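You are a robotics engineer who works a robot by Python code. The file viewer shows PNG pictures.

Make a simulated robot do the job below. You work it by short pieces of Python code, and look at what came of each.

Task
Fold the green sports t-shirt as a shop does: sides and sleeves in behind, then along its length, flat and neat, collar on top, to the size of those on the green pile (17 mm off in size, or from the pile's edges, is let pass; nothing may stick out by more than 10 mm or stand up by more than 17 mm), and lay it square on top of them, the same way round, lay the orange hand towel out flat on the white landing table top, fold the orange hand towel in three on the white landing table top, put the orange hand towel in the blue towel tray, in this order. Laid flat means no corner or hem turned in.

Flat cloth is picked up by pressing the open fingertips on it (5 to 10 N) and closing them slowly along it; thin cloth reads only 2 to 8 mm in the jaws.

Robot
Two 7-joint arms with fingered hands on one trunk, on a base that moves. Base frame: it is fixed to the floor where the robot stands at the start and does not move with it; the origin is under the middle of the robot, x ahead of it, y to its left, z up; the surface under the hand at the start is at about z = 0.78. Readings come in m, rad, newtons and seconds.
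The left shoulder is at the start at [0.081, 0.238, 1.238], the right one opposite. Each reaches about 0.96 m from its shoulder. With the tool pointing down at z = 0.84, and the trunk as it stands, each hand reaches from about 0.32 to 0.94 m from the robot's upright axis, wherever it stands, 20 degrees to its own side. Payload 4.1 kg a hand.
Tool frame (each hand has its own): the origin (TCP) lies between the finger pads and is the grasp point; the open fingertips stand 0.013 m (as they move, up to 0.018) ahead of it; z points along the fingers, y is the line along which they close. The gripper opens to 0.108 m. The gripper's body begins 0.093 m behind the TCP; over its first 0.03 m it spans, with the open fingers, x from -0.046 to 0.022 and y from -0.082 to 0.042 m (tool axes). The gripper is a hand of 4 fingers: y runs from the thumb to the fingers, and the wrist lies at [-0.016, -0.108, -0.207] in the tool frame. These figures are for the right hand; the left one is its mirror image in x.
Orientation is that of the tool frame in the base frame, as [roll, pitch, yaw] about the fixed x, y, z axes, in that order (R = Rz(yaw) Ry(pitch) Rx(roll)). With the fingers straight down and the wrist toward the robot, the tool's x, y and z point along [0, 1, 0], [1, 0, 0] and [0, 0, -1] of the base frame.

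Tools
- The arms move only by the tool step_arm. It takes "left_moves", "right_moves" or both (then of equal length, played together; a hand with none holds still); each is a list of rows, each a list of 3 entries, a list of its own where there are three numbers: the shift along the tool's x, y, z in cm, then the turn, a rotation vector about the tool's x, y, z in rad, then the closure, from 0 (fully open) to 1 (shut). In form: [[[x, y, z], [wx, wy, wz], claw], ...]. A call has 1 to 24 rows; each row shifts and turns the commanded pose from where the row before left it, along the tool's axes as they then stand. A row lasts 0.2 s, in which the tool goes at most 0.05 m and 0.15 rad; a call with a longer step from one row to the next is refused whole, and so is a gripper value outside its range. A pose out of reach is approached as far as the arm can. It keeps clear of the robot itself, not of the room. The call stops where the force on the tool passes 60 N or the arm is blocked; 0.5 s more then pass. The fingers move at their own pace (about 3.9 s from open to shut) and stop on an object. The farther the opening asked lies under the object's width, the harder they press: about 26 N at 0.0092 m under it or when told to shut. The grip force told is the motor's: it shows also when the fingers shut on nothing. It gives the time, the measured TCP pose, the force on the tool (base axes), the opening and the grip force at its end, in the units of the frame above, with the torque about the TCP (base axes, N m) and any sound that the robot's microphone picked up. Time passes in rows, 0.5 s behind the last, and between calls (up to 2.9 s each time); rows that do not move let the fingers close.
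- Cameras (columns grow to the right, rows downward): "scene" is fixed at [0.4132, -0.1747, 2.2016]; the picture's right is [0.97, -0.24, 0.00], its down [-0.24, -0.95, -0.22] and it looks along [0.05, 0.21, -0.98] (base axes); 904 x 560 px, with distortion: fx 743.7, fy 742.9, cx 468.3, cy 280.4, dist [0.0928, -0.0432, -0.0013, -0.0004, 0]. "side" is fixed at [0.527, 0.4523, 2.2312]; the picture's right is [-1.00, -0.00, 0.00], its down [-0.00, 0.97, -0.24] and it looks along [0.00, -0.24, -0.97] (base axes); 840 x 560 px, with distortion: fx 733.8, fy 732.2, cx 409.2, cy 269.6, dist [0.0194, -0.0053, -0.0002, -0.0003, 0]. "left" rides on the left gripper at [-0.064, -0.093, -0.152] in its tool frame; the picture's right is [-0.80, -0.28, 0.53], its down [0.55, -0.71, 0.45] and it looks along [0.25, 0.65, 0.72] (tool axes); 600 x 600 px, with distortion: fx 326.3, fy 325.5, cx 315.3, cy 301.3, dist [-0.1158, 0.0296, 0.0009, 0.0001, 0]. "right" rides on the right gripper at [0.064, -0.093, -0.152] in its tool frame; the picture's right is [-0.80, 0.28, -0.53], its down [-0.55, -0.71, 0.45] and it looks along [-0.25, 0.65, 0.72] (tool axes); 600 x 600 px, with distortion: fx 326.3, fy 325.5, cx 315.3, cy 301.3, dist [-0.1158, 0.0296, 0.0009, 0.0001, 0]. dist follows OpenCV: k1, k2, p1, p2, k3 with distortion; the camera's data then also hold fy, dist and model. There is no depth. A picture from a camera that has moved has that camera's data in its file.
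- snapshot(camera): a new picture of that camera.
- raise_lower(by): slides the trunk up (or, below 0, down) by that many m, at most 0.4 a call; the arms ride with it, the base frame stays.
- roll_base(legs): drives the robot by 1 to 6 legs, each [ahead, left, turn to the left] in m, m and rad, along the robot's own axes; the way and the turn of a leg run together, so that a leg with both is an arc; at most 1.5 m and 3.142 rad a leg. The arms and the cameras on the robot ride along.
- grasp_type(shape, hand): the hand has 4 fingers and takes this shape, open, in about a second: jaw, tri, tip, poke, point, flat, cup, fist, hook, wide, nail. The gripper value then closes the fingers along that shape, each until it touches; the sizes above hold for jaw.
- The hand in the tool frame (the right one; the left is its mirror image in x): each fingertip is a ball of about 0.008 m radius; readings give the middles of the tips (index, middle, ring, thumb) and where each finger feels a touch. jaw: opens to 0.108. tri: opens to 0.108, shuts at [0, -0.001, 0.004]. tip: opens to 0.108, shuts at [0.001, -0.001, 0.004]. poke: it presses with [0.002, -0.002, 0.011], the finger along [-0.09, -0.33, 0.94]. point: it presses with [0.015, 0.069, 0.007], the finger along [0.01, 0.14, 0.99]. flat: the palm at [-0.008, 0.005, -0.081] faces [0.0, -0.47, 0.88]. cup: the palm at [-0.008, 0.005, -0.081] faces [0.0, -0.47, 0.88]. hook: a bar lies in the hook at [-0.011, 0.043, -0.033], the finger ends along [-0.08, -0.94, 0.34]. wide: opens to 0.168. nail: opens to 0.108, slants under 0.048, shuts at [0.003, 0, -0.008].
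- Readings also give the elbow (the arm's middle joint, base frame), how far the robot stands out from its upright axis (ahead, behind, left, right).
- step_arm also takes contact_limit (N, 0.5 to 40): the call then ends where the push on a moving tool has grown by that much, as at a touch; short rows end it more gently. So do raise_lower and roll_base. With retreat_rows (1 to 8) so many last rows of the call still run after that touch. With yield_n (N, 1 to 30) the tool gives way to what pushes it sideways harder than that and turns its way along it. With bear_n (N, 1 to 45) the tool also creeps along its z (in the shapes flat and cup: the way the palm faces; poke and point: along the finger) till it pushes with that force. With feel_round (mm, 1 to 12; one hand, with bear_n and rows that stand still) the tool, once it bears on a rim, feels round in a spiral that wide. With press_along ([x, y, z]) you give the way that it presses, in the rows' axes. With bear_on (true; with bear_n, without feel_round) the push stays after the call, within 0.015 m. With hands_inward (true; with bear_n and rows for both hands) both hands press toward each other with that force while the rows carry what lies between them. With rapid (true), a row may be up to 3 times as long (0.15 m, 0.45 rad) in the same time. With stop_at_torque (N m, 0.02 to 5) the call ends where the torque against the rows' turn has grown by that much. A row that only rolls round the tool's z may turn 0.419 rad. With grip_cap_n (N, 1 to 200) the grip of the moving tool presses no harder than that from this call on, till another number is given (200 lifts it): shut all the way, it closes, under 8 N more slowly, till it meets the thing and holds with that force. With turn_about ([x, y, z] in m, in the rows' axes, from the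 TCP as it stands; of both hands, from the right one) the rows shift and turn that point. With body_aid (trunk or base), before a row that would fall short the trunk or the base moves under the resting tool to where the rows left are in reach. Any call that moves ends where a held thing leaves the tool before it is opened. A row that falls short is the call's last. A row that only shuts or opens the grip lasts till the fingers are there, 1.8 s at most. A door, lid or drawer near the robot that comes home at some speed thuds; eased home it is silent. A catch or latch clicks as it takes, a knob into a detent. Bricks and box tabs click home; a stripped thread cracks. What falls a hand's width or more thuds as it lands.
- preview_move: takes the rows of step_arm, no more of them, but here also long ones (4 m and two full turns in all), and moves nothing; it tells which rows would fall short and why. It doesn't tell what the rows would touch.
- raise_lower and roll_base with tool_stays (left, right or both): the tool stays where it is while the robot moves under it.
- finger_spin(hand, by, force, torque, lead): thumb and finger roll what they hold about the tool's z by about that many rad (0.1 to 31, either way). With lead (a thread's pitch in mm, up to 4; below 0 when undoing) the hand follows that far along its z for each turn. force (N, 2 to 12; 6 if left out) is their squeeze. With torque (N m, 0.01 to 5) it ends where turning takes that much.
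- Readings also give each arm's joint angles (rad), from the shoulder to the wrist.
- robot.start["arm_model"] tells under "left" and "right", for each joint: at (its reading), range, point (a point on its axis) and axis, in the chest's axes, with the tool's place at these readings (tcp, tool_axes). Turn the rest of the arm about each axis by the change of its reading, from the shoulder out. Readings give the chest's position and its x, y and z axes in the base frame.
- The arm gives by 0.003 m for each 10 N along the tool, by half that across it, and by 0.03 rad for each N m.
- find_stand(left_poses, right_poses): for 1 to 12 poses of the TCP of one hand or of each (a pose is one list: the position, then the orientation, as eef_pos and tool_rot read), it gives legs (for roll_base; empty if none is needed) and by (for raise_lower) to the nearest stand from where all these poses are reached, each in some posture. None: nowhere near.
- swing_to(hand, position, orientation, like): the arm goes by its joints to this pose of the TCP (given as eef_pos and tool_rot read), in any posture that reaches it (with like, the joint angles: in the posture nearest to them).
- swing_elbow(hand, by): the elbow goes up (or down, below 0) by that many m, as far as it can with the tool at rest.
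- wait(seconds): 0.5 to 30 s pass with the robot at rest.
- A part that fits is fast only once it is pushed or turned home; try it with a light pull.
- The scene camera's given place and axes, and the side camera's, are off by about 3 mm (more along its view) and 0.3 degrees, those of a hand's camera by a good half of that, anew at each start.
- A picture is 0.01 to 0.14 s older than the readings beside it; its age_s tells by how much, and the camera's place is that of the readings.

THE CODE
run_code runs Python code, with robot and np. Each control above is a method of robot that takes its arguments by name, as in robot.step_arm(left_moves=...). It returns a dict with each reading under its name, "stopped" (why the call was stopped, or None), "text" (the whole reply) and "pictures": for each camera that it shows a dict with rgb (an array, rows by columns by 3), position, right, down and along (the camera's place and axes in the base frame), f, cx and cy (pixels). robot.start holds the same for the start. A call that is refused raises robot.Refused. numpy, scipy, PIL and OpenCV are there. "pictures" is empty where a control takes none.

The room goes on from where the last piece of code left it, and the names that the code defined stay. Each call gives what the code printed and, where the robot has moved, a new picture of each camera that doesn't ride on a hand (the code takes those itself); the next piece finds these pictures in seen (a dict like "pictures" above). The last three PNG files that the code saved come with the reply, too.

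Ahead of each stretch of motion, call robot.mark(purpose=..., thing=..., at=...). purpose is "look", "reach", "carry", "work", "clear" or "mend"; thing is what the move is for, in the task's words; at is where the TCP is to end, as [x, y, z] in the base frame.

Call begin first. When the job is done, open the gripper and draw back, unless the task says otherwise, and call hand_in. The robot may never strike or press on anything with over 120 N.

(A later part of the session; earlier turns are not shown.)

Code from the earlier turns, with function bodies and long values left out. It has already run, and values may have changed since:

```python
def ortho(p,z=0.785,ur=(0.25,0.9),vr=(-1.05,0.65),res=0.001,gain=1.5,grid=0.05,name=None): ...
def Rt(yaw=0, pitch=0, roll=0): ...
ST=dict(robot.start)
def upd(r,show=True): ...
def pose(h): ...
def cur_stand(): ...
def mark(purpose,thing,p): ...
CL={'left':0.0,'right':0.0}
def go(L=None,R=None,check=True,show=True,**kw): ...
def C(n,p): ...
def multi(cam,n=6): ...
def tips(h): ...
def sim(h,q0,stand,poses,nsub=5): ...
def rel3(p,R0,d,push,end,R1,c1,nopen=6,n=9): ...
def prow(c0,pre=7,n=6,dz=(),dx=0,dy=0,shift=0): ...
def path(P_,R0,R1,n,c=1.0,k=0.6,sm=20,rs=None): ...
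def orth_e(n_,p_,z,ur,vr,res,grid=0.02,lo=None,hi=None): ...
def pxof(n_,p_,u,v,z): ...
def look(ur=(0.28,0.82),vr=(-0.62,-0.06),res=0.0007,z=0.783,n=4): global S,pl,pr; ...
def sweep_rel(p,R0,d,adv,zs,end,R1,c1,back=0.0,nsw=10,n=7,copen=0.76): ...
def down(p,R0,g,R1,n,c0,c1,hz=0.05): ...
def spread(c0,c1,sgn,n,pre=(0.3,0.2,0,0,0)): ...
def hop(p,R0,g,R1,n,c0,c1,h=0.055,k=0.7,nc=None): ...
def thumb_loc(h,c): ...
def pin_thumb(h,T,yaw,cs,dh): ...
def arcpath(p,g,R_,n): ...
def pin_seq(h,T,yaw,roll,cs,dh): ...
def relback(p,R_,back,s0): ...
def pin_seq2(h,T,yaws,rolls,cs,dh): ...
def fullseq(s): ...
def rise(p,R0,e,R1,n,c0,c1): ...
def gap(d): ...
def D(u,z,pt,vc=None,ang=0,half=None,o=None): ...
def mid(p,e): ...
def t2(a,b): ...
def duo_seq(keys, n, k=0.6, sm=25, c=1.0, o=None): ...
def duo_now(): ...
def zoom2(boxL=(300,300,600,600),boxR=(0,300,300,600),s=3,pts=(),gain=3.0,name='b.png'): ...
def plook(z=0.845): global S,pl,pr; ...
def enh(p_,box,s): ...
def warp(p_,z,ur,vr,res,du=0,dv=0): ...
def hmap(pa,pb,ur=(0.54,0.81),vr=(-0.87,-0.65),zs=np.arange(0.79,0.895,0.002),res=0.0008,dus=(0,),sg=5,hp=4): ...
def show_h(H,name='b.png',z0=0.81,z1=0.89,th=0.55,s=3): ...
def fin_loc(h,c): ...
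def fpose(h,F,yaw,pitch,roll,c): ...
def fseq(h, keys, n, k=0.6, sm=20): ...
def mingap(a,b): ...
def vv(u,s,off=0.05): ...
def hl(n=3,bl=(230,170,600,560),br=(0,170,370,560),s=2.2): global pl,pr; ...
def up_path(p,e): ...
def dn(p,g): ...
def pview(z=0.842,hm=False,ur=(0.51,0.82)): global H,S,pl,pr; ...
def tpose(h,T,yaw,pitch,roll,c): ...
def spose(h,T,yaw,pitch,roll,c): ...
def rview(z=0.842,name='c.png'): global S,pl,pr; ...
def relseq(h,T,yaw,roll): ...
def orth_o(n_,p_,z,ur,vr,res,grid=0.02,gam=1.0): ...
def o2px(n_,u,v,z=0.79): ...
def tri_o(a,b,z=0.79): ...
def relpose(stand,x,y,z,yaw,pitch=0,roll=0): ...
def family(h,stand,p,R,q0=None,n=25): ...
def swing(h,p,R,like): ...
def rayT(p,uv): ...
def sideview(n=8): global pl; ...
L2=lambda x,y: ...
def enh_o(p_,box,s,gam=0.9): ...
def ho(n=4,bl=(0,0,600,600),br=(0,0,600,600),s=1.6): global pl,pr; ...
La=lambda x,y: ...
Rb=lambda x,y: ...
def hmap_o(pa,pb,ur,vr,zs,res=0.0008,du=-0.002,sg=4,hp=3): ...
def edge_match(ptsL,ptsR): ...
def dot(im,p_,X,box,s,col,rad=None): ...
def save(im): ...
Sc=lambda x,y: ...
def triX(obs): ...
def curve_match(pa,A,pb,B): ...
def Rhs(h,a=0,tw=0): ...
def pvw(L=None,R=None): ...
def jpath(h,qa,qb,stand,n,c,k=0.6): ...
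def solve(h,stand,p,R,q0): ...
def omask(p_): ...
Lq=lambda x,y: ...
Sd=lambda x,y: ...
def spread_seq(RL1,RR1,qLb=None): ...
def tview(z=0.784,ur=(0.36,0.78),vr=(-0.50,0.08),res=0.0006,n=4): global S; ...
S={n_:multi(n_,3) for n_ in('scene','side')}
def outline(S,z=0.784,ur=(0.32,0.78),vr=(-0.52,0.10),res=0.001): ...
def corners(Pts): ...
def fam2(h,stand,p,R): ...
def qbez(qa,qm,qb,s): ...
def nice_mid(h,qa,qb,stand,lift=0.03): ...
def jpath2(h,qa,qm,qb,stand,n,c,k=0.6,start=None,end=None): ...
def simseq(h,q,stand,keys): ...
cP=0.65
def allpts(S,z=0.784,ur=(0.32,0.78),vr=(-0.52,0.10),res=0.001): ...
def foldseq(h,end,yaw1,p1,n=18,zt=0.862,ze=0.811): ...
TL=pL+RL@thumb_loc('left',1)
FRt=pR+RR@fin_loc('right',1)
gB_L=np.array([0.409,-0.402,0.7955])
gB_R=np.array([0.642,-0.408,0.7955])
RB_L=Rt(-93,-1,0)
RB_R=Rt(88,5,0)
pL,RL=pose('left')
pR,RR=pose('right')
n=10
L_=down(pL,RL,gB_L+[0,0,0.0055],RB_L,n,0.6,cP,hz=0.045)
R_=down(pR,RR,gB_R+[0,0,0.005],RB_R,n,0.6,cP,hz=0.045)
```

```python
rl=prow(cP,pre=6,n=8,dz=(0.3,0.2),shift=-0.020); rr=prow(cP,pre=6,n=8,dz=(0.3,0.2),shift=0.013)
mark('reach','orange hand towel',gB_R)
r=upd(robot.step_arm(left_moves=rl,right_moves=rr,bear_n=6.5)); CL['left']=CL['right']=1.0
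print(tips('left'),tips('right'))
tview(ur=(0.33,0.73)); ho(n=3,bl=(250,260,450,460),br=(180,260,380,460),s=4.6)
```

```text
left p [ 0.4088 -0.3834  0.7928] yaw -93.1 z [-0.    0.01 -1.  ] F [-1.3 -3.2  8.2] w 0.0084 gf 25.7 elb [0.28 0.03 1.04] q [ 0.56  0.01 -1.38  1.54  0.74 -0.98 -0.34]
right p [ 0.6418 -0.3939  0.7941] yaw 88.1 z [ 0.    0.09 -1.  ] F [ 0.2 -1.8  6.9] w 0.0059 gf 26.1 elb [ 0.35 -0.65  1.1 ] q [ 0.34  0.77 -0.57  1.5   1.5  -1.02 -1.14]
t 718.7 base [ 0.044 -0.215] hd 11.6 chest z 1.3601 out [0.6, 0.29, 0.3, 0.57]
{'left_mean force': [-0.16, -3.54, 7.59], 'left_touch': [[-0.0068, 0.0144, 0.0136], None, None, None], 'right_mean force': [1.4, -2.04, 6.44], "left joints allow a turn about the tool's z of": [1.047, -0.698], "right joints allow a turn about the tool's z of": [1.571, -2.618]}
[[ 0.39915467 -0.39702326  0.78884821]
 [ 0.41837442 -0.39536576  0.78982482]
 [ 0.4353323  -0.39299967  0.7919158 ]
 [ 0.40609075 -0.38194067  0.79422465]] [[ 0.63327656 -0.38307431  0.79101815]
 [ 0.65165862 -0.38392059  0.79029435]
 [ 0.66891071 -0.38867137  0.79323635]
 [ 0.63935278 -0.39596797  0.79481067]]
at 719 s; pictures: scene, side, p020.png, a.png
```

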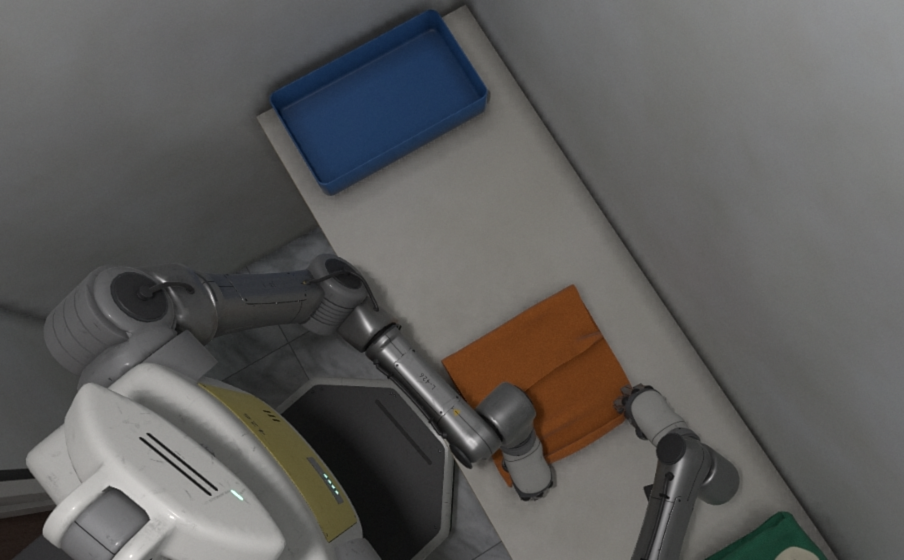

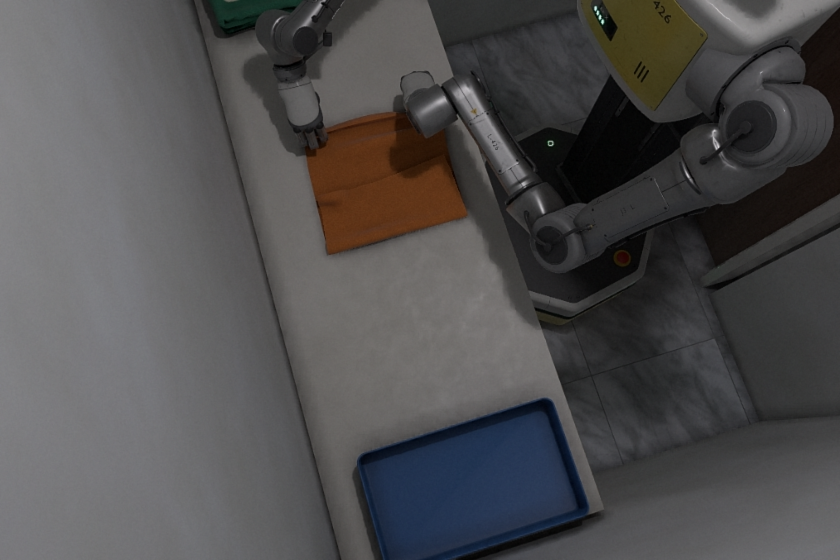

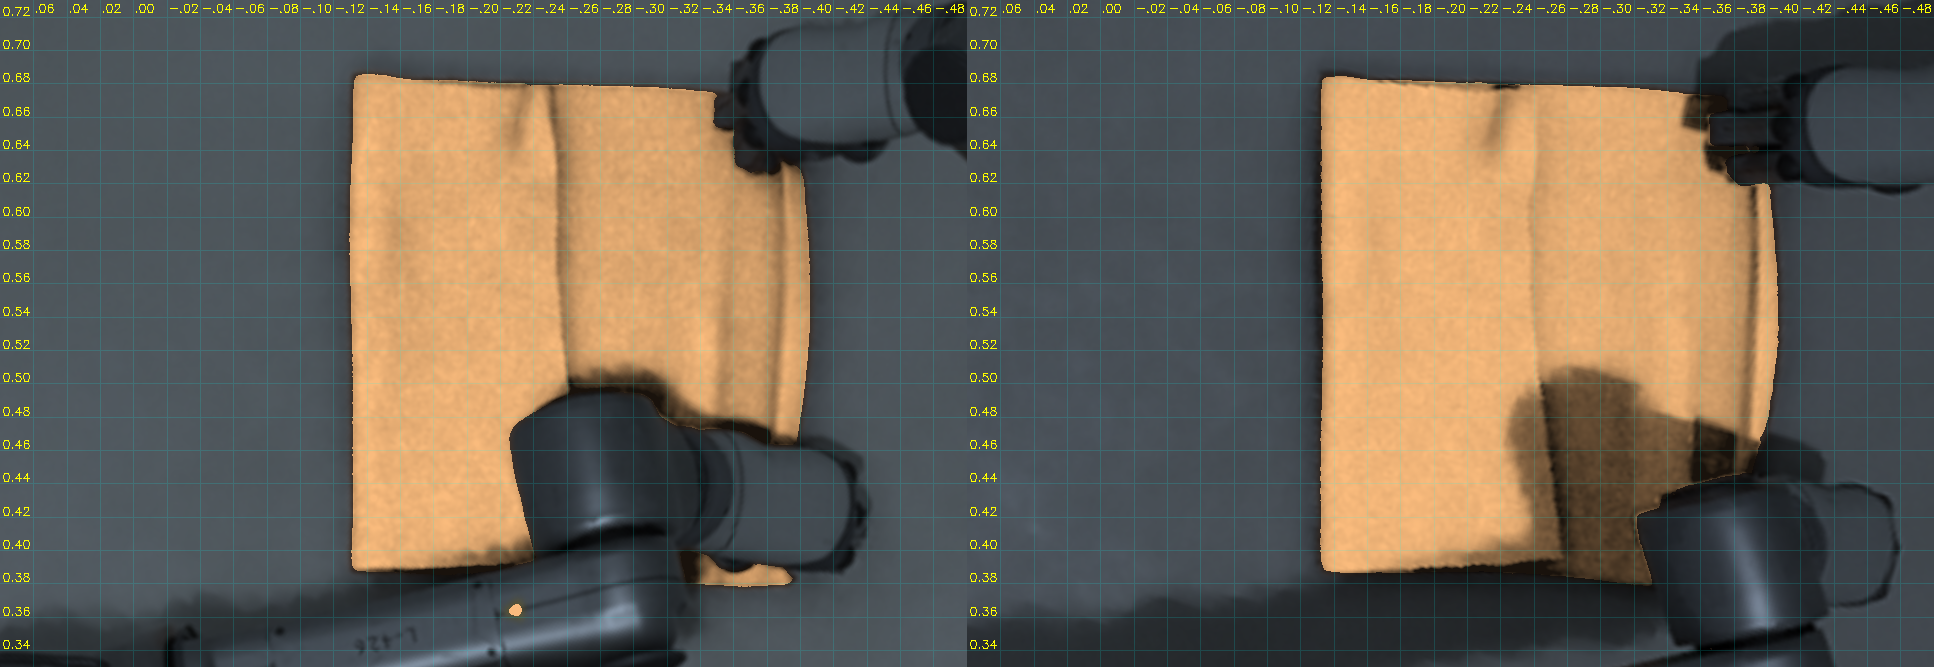

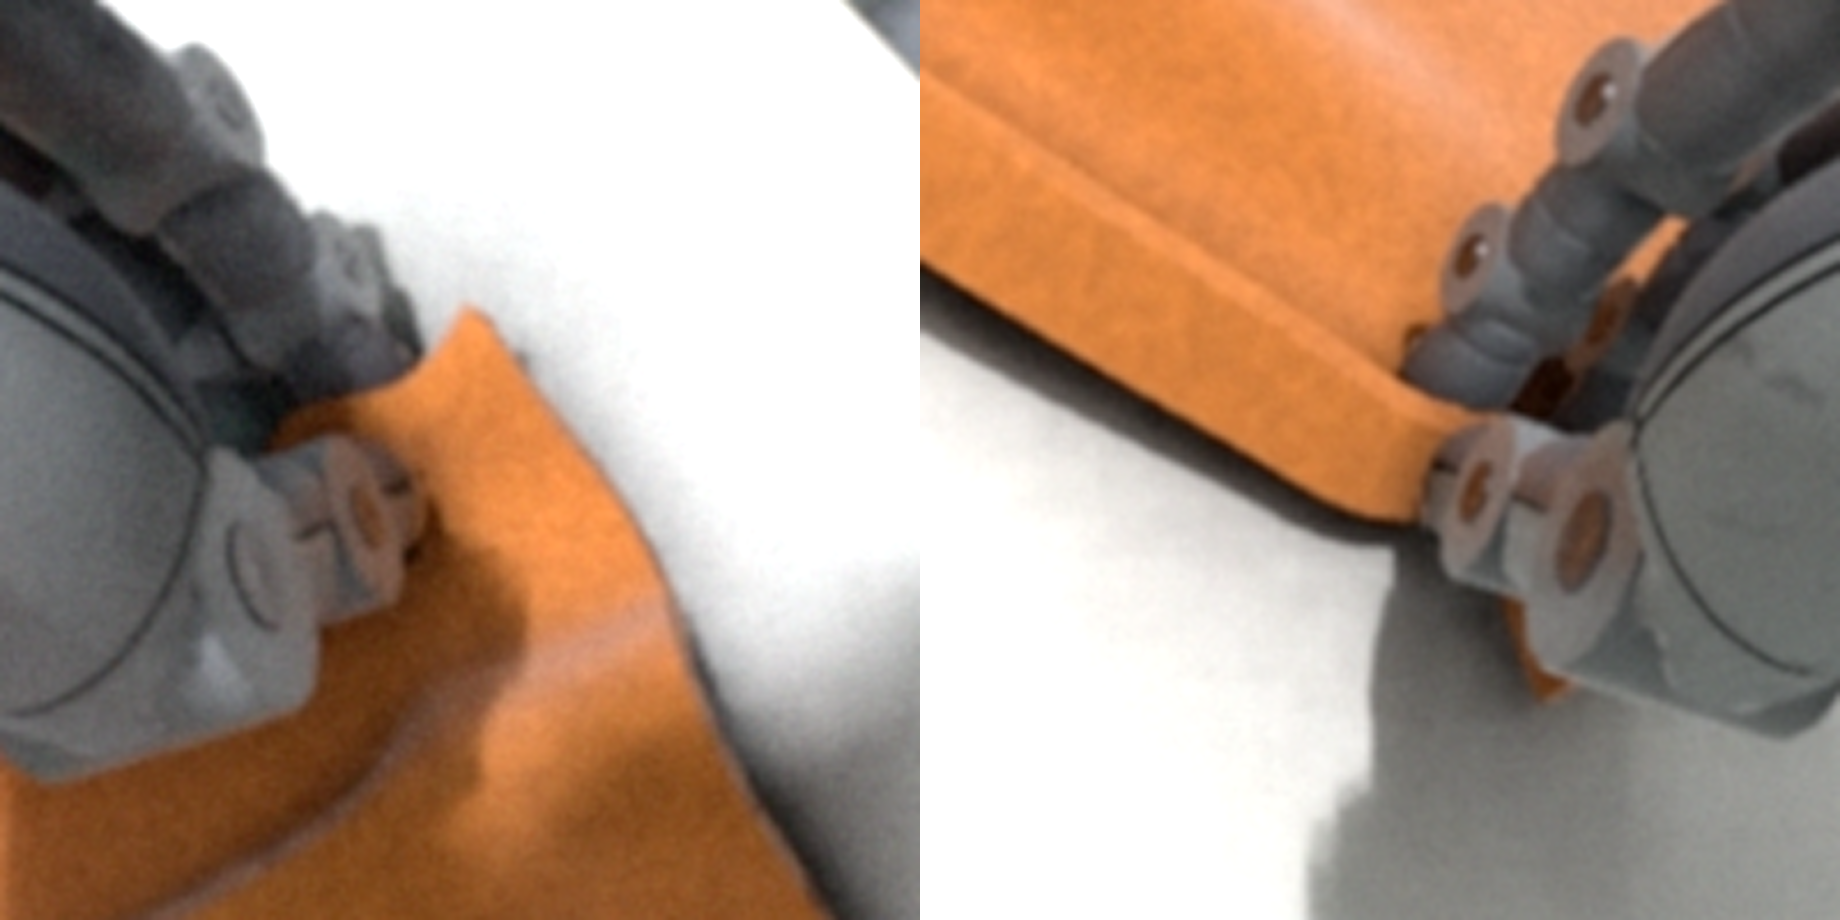

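```python
L_=foldseq('left',(0.417,-0.178),-91.5,35,zt=0.866,ze=0.818); R_=foldseq('right',(0.651,-0.178),88.5,-30,zt=0.866,ze=0.818)
print(pvw(L_,R_))
mark('work','orange hand towel',R_[-1][0])
r=go(L=L_,R=R_)
tview(ur=(0.33,0.73),vr=(-0.40,-0.0),res=0.00045); ho(n=3,s=1.6)
```

```text
every row is in reach
left p [ 0.419  -0.1764  0.8156] yaw -91.8 z [-0.02 -0.57 -0.82] F [-2.3 -2.4  1.5] w 0.0018 gf 26.1 elb [0.19 0.23 1.06] q [ 0.39  0.56 -1.    1.71  1.87 -0.79 -1.44]
right p [ 0.6508 -0.1785  0.8135] yaw 88.6 z [-0.01 -0.5  -0.87] F [-0.   1.  -0.6] w 0.0035 gf 26.2 elb [ 0.46 -0.44  1.11] q [ 0.77  0.32 -1.03  1.31  0.86 -1.35 -0.37]
t 723.9 base [ 0.044 -0.215] hd 11.6 chest z 1.36 out [0.67, 0.29, 0.49, 0.38]
{"left joints allow a turn about the tool's z of": [4.887, -0.524], "right joints allow a turn about the tool's z of": [1.745, -0.698]}
at 724 s; pictures: scene, side, p021.png, a.png
```

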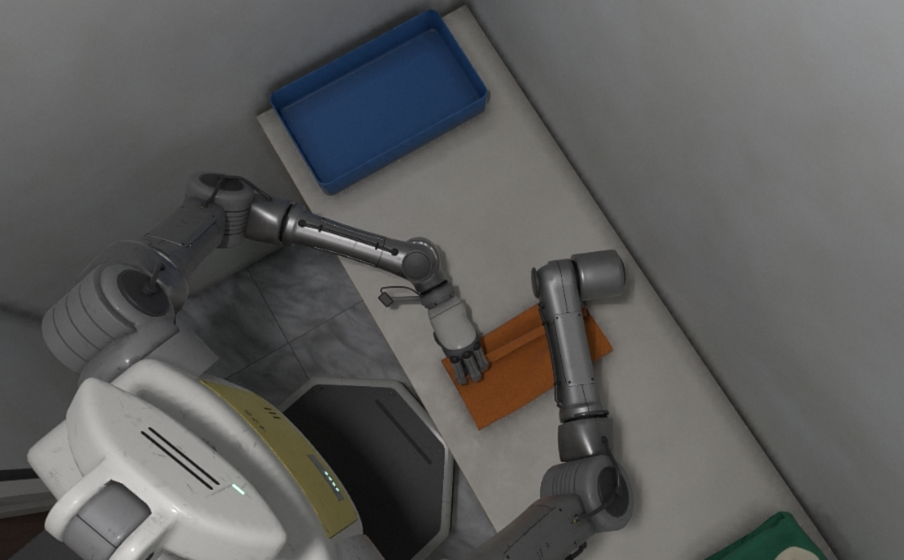

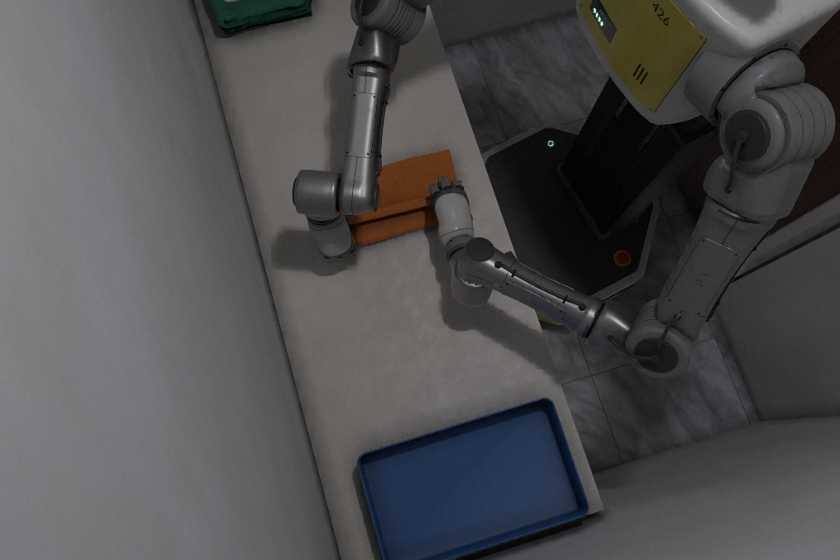

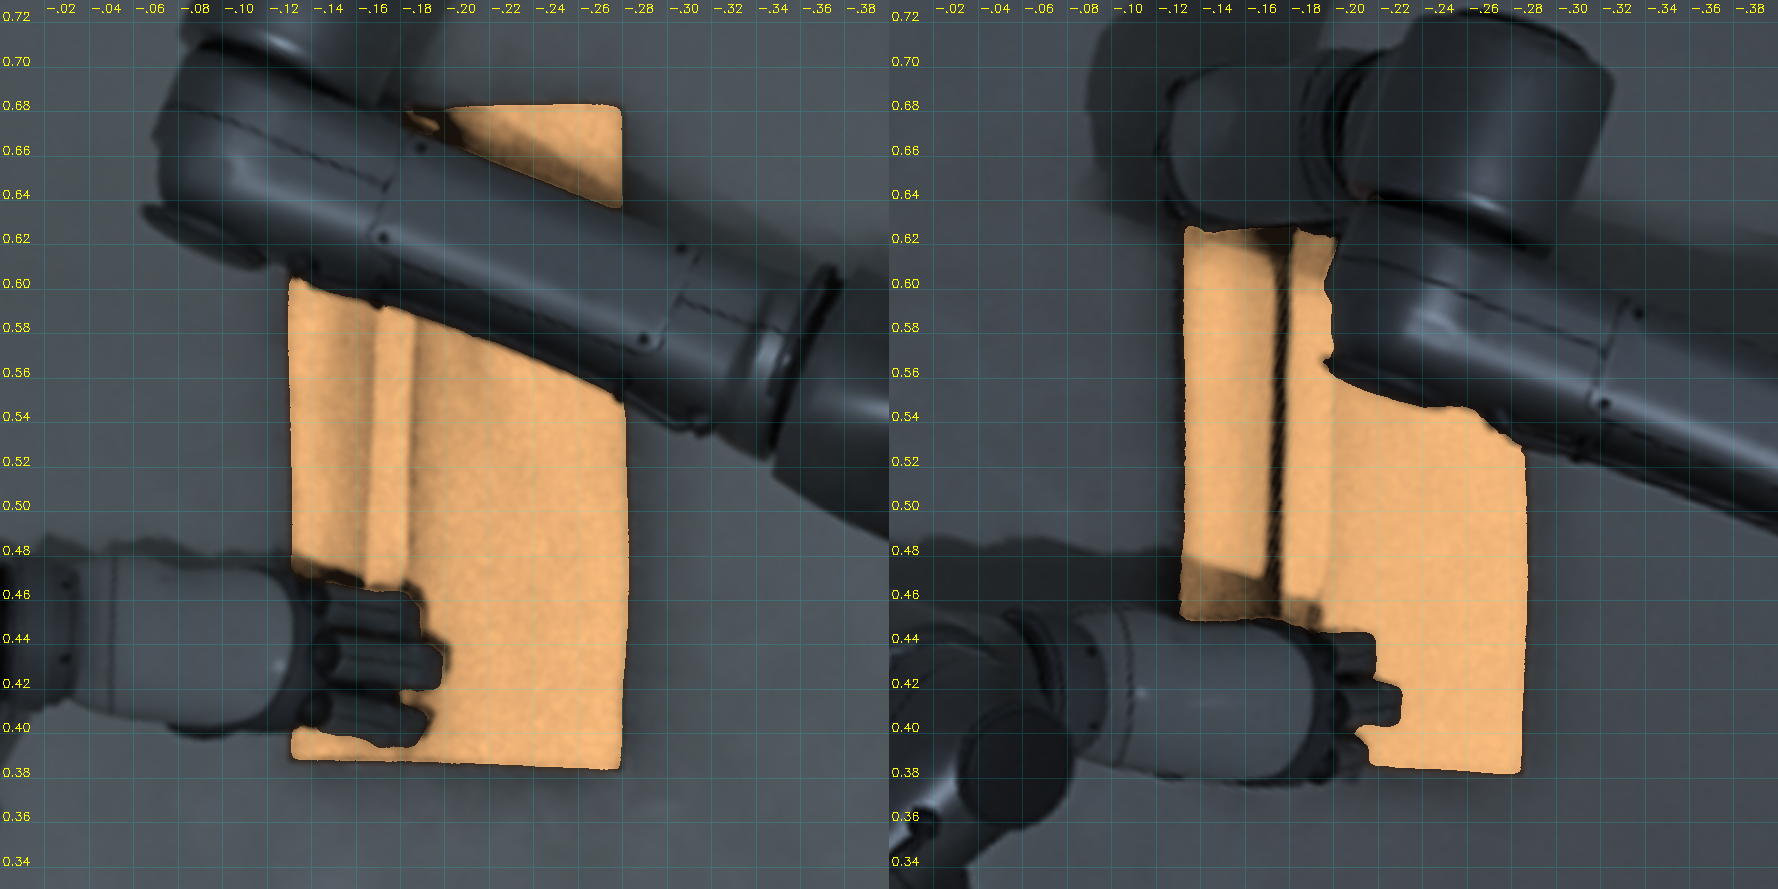

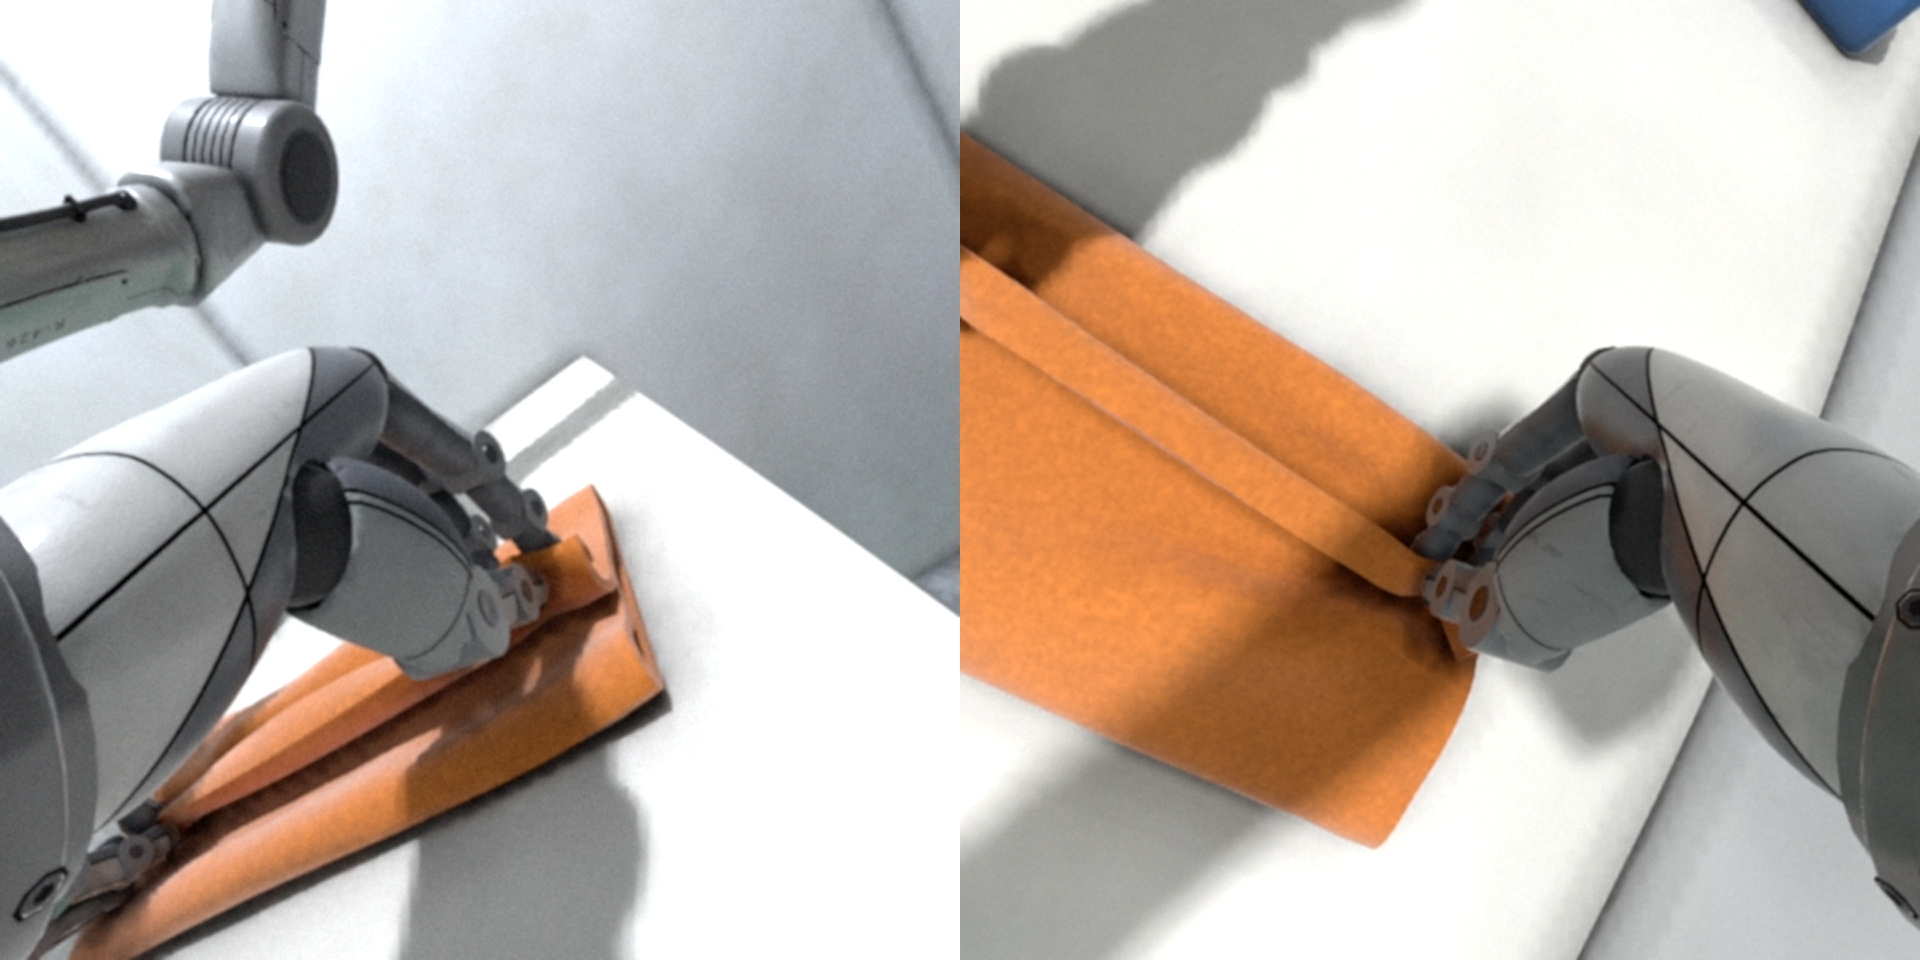

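```python
pL,RL=pose('left'); pR,RR=pose('right')
FLt=pL+RL@fin_loc('left',1); TR=pR+RR@thumb_loc('right',1); print(FLt,TR)
L_=[];R_=[]
for i,(c,a,dz) in enumerate(zip((0.94,0.88,0.83,0.78,0.73,0.68,0.63,0.60,0.58,0.56,0.55,0.55),(0.0,0.08,0.25,0.45,0.65,0.82,0.94,1.0,1,1,1,1),(0.001,0.002,0.003,0.004,0.005,0.007,0.012,0.021,0.033,0.046,0.056,0.062))):
    L_.append(fpose('left',FLt+np.array([0,0.003*a,dz]),-91.8+3*max(0,i-7),35-35*a,0,c))
    R_.append(tpose('right',TR+np.array([0,0.003*a,dz]),88.6-3*max(0,i-7),-30+33*a,0,c))
for (p,R,c),(p2,R2,c2) in zip(L_,R_): print(np.round(p+R@fin_loc('left',c),3),np.round(p+R@thumb_loc('left',c),3),np.round(p2+R2@thumb_loc('right',c2),3),np.round(p2+R2@fin_loc('right',c2),3))
mark('clear','orange hand towel',L_[-1][0])
r=go(L=L_,R=R_)
tview(ur=(0.33,0.73),vr=(-0.40,-0.0),res=0.00045); ho(n=3,s=1.6)
```

```text
[ 0.42867497 -0.18560101  0.81687534] [ 0.64964627 -0.18662779  0.81533389]
[ 0.429 -0.186  0.818] [ 0.419 -0.166  0.806] [ 0.65  -0.187  0.816] [ 0.661 -0.168  0.804]
[ 0.429 -0.185  0.819] [ 0.419 -0.16   0.805] [ 0.65  -0.186  0.817] [ 0.66  -0.162  0.803]
[ 0.429 -0.185  0.82 ] [ 0.42  -0.153  0.806] [ 0.65  -0.186  0.818] [ 0.66  -0.155  0.804]
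[ 0.429 -0.184  0.821] [ 0.421 -0.146  0.809] [ 0.65  -0.185  0.819] [ 0.66  -0.148  0.808]
[ 0.429 -0.184  0.822] [ 0.421 -0.139  0.814] [ 0.65  -0.185  0.82 ] [ 0.66  -0.141  0.812]
[ 0.429 -0.183  0.824] [ 0.422 -0.133  0.82 ] [ 0.65  -0.184  0.822] [ 0.659 -0.134  0.818]
[ 0.429 -0.183  0.829] [ 0.422 -0.127  0.828] [ 0.65  -0.184  0.827] [ 0.659 -0.128  0.827]
[ 0.429 -0.183  0.838] [ 0.423 -0.123  0.839] [ 0.65  -0.184  0.836] [ 0.659 -0.125  0.838]
[ 0.429 -0.183  0.85 ] [ 0.42  -0.122  0.851] [ 0.65  -0.184  0.848] [ 0.662 -0.123  0.85 ]
[ 0.429 -0.183  0.863] [ 0.417 -0.12   0.864] [ 0.65  -0.184  0.861] [ 0.665 -0.122  0.863]
[ 0.429 -0.183  0.873] [ 0.413 -0.12   0.874] [ 0.65  -0.184  0.871] [ 0.669 -0.122  0.873]
[ 0.429 -0.183  0.879] [ 0.41  -0.121  0.88 ] [ 0.65  -0.184  0.877] [ 0.672 -0.123  0.879]
left p [ 0.4126 -0.1526  0.8837] yaw -79.7 z [-0. -0. -1.] F [-1.1 -0.9 -0.6] w 0.0469 gf 0.1 elb [0.22 0.25 1.08] q [ 0.5   0.61 -1.21  2.17  0.77 -1.05 -0.15]
right p [ 0.6555 -0.1523  0.8814] yaw 76.1 z [ 0.01  0.04 -1.  ] F [-0.9 -0.3 -1.3] w 0.0473 gf 0.0 elb [ 0.41 -0.52  1.07] q [ 0.54  0.46 -0.74  1.66  0.89 -1.05 -0.3 ]
t 726.8 base [ 0.044 -0.215] hd 11.6 chest z 1.36 out [0.68, 0.29, 0.49, 0.45]
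{"left joints allow a turn about the tool's z of": [1.92, -1.92], "right joints allow a turn about the tool's z of": [1.396, -2.967]}
at 727 s; pictures: scene, side, p022.png, a.png
```

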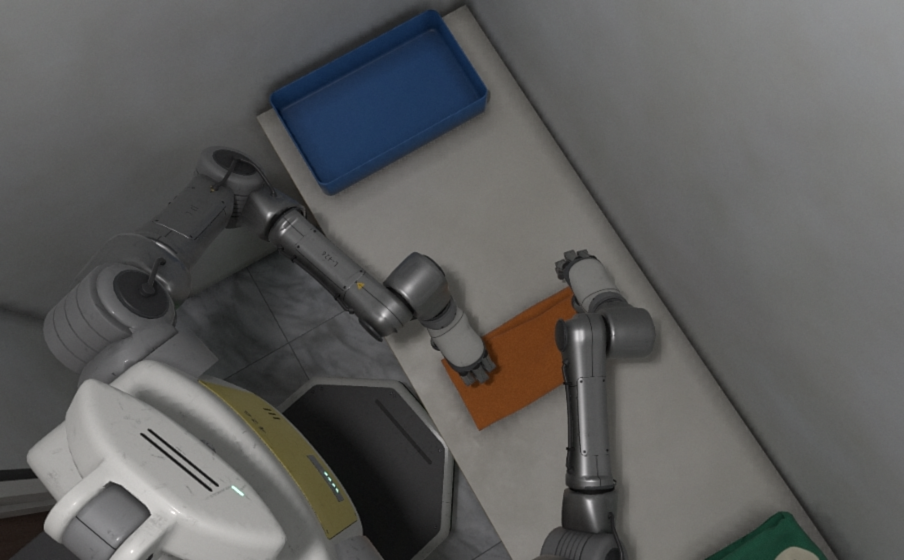

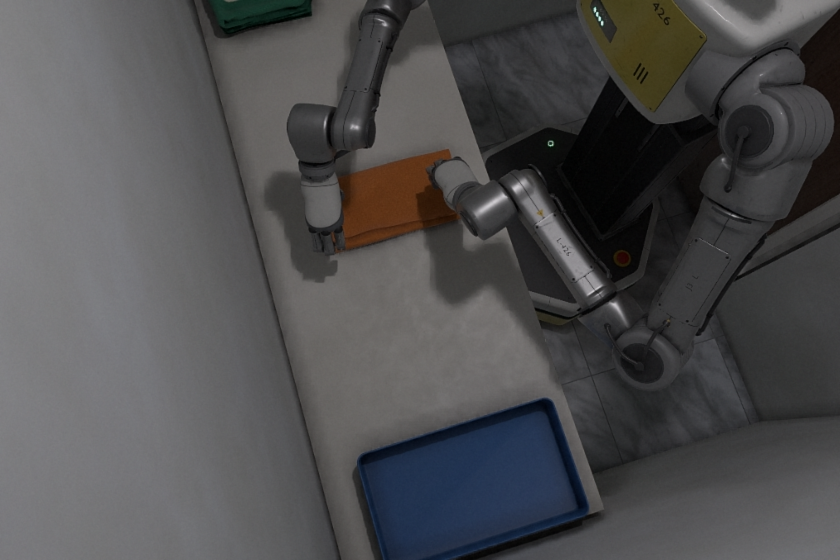

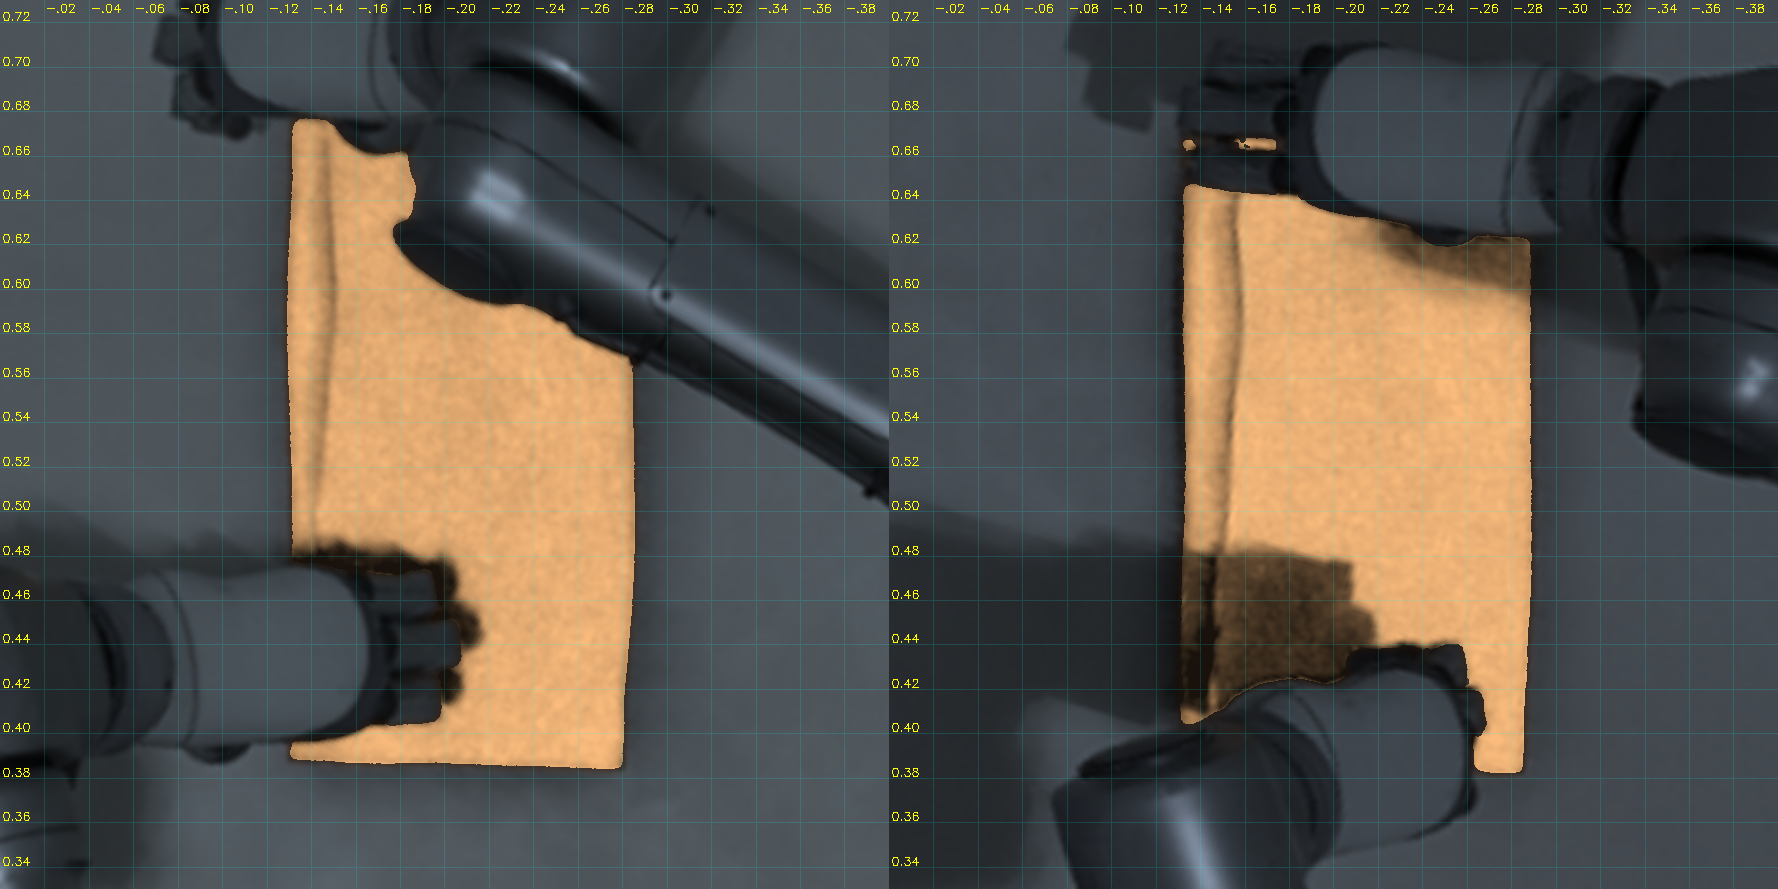

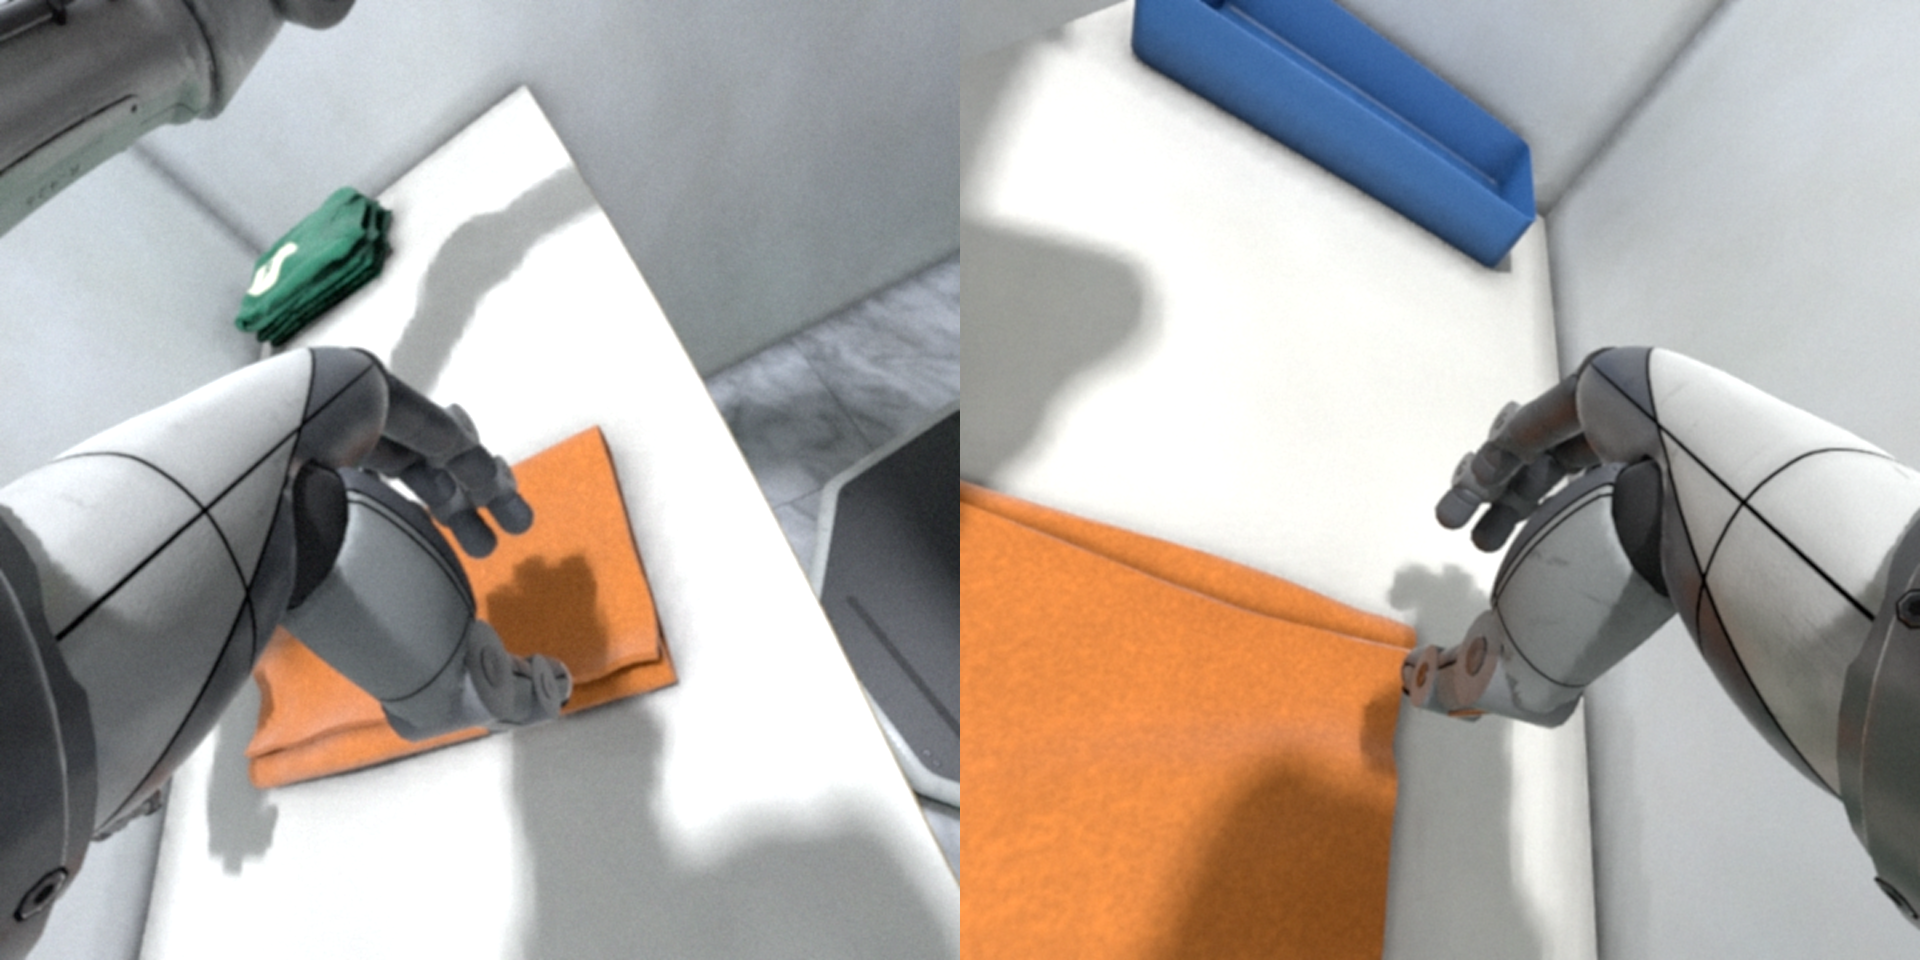

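```python
pl=multi('left',8); pr=multi('right',8)
save(np.hstack([enh_o(pl,(140,370,260,510),7,1.2),enh_o(pl,(320,250,440,450),4.9,1.2)]))
print(save(np.hstack([ortho(C(n,S[n]),z=z,ur=(0.32,0.78),vr=(0.24,0.54),res=0.0007,gain=2.2,grid=0.02) for z in (0.783,0.852) for n in('scene','side')])))
```

```text
p024.png
at 727 s; pictures: p023.png, p024.png
```

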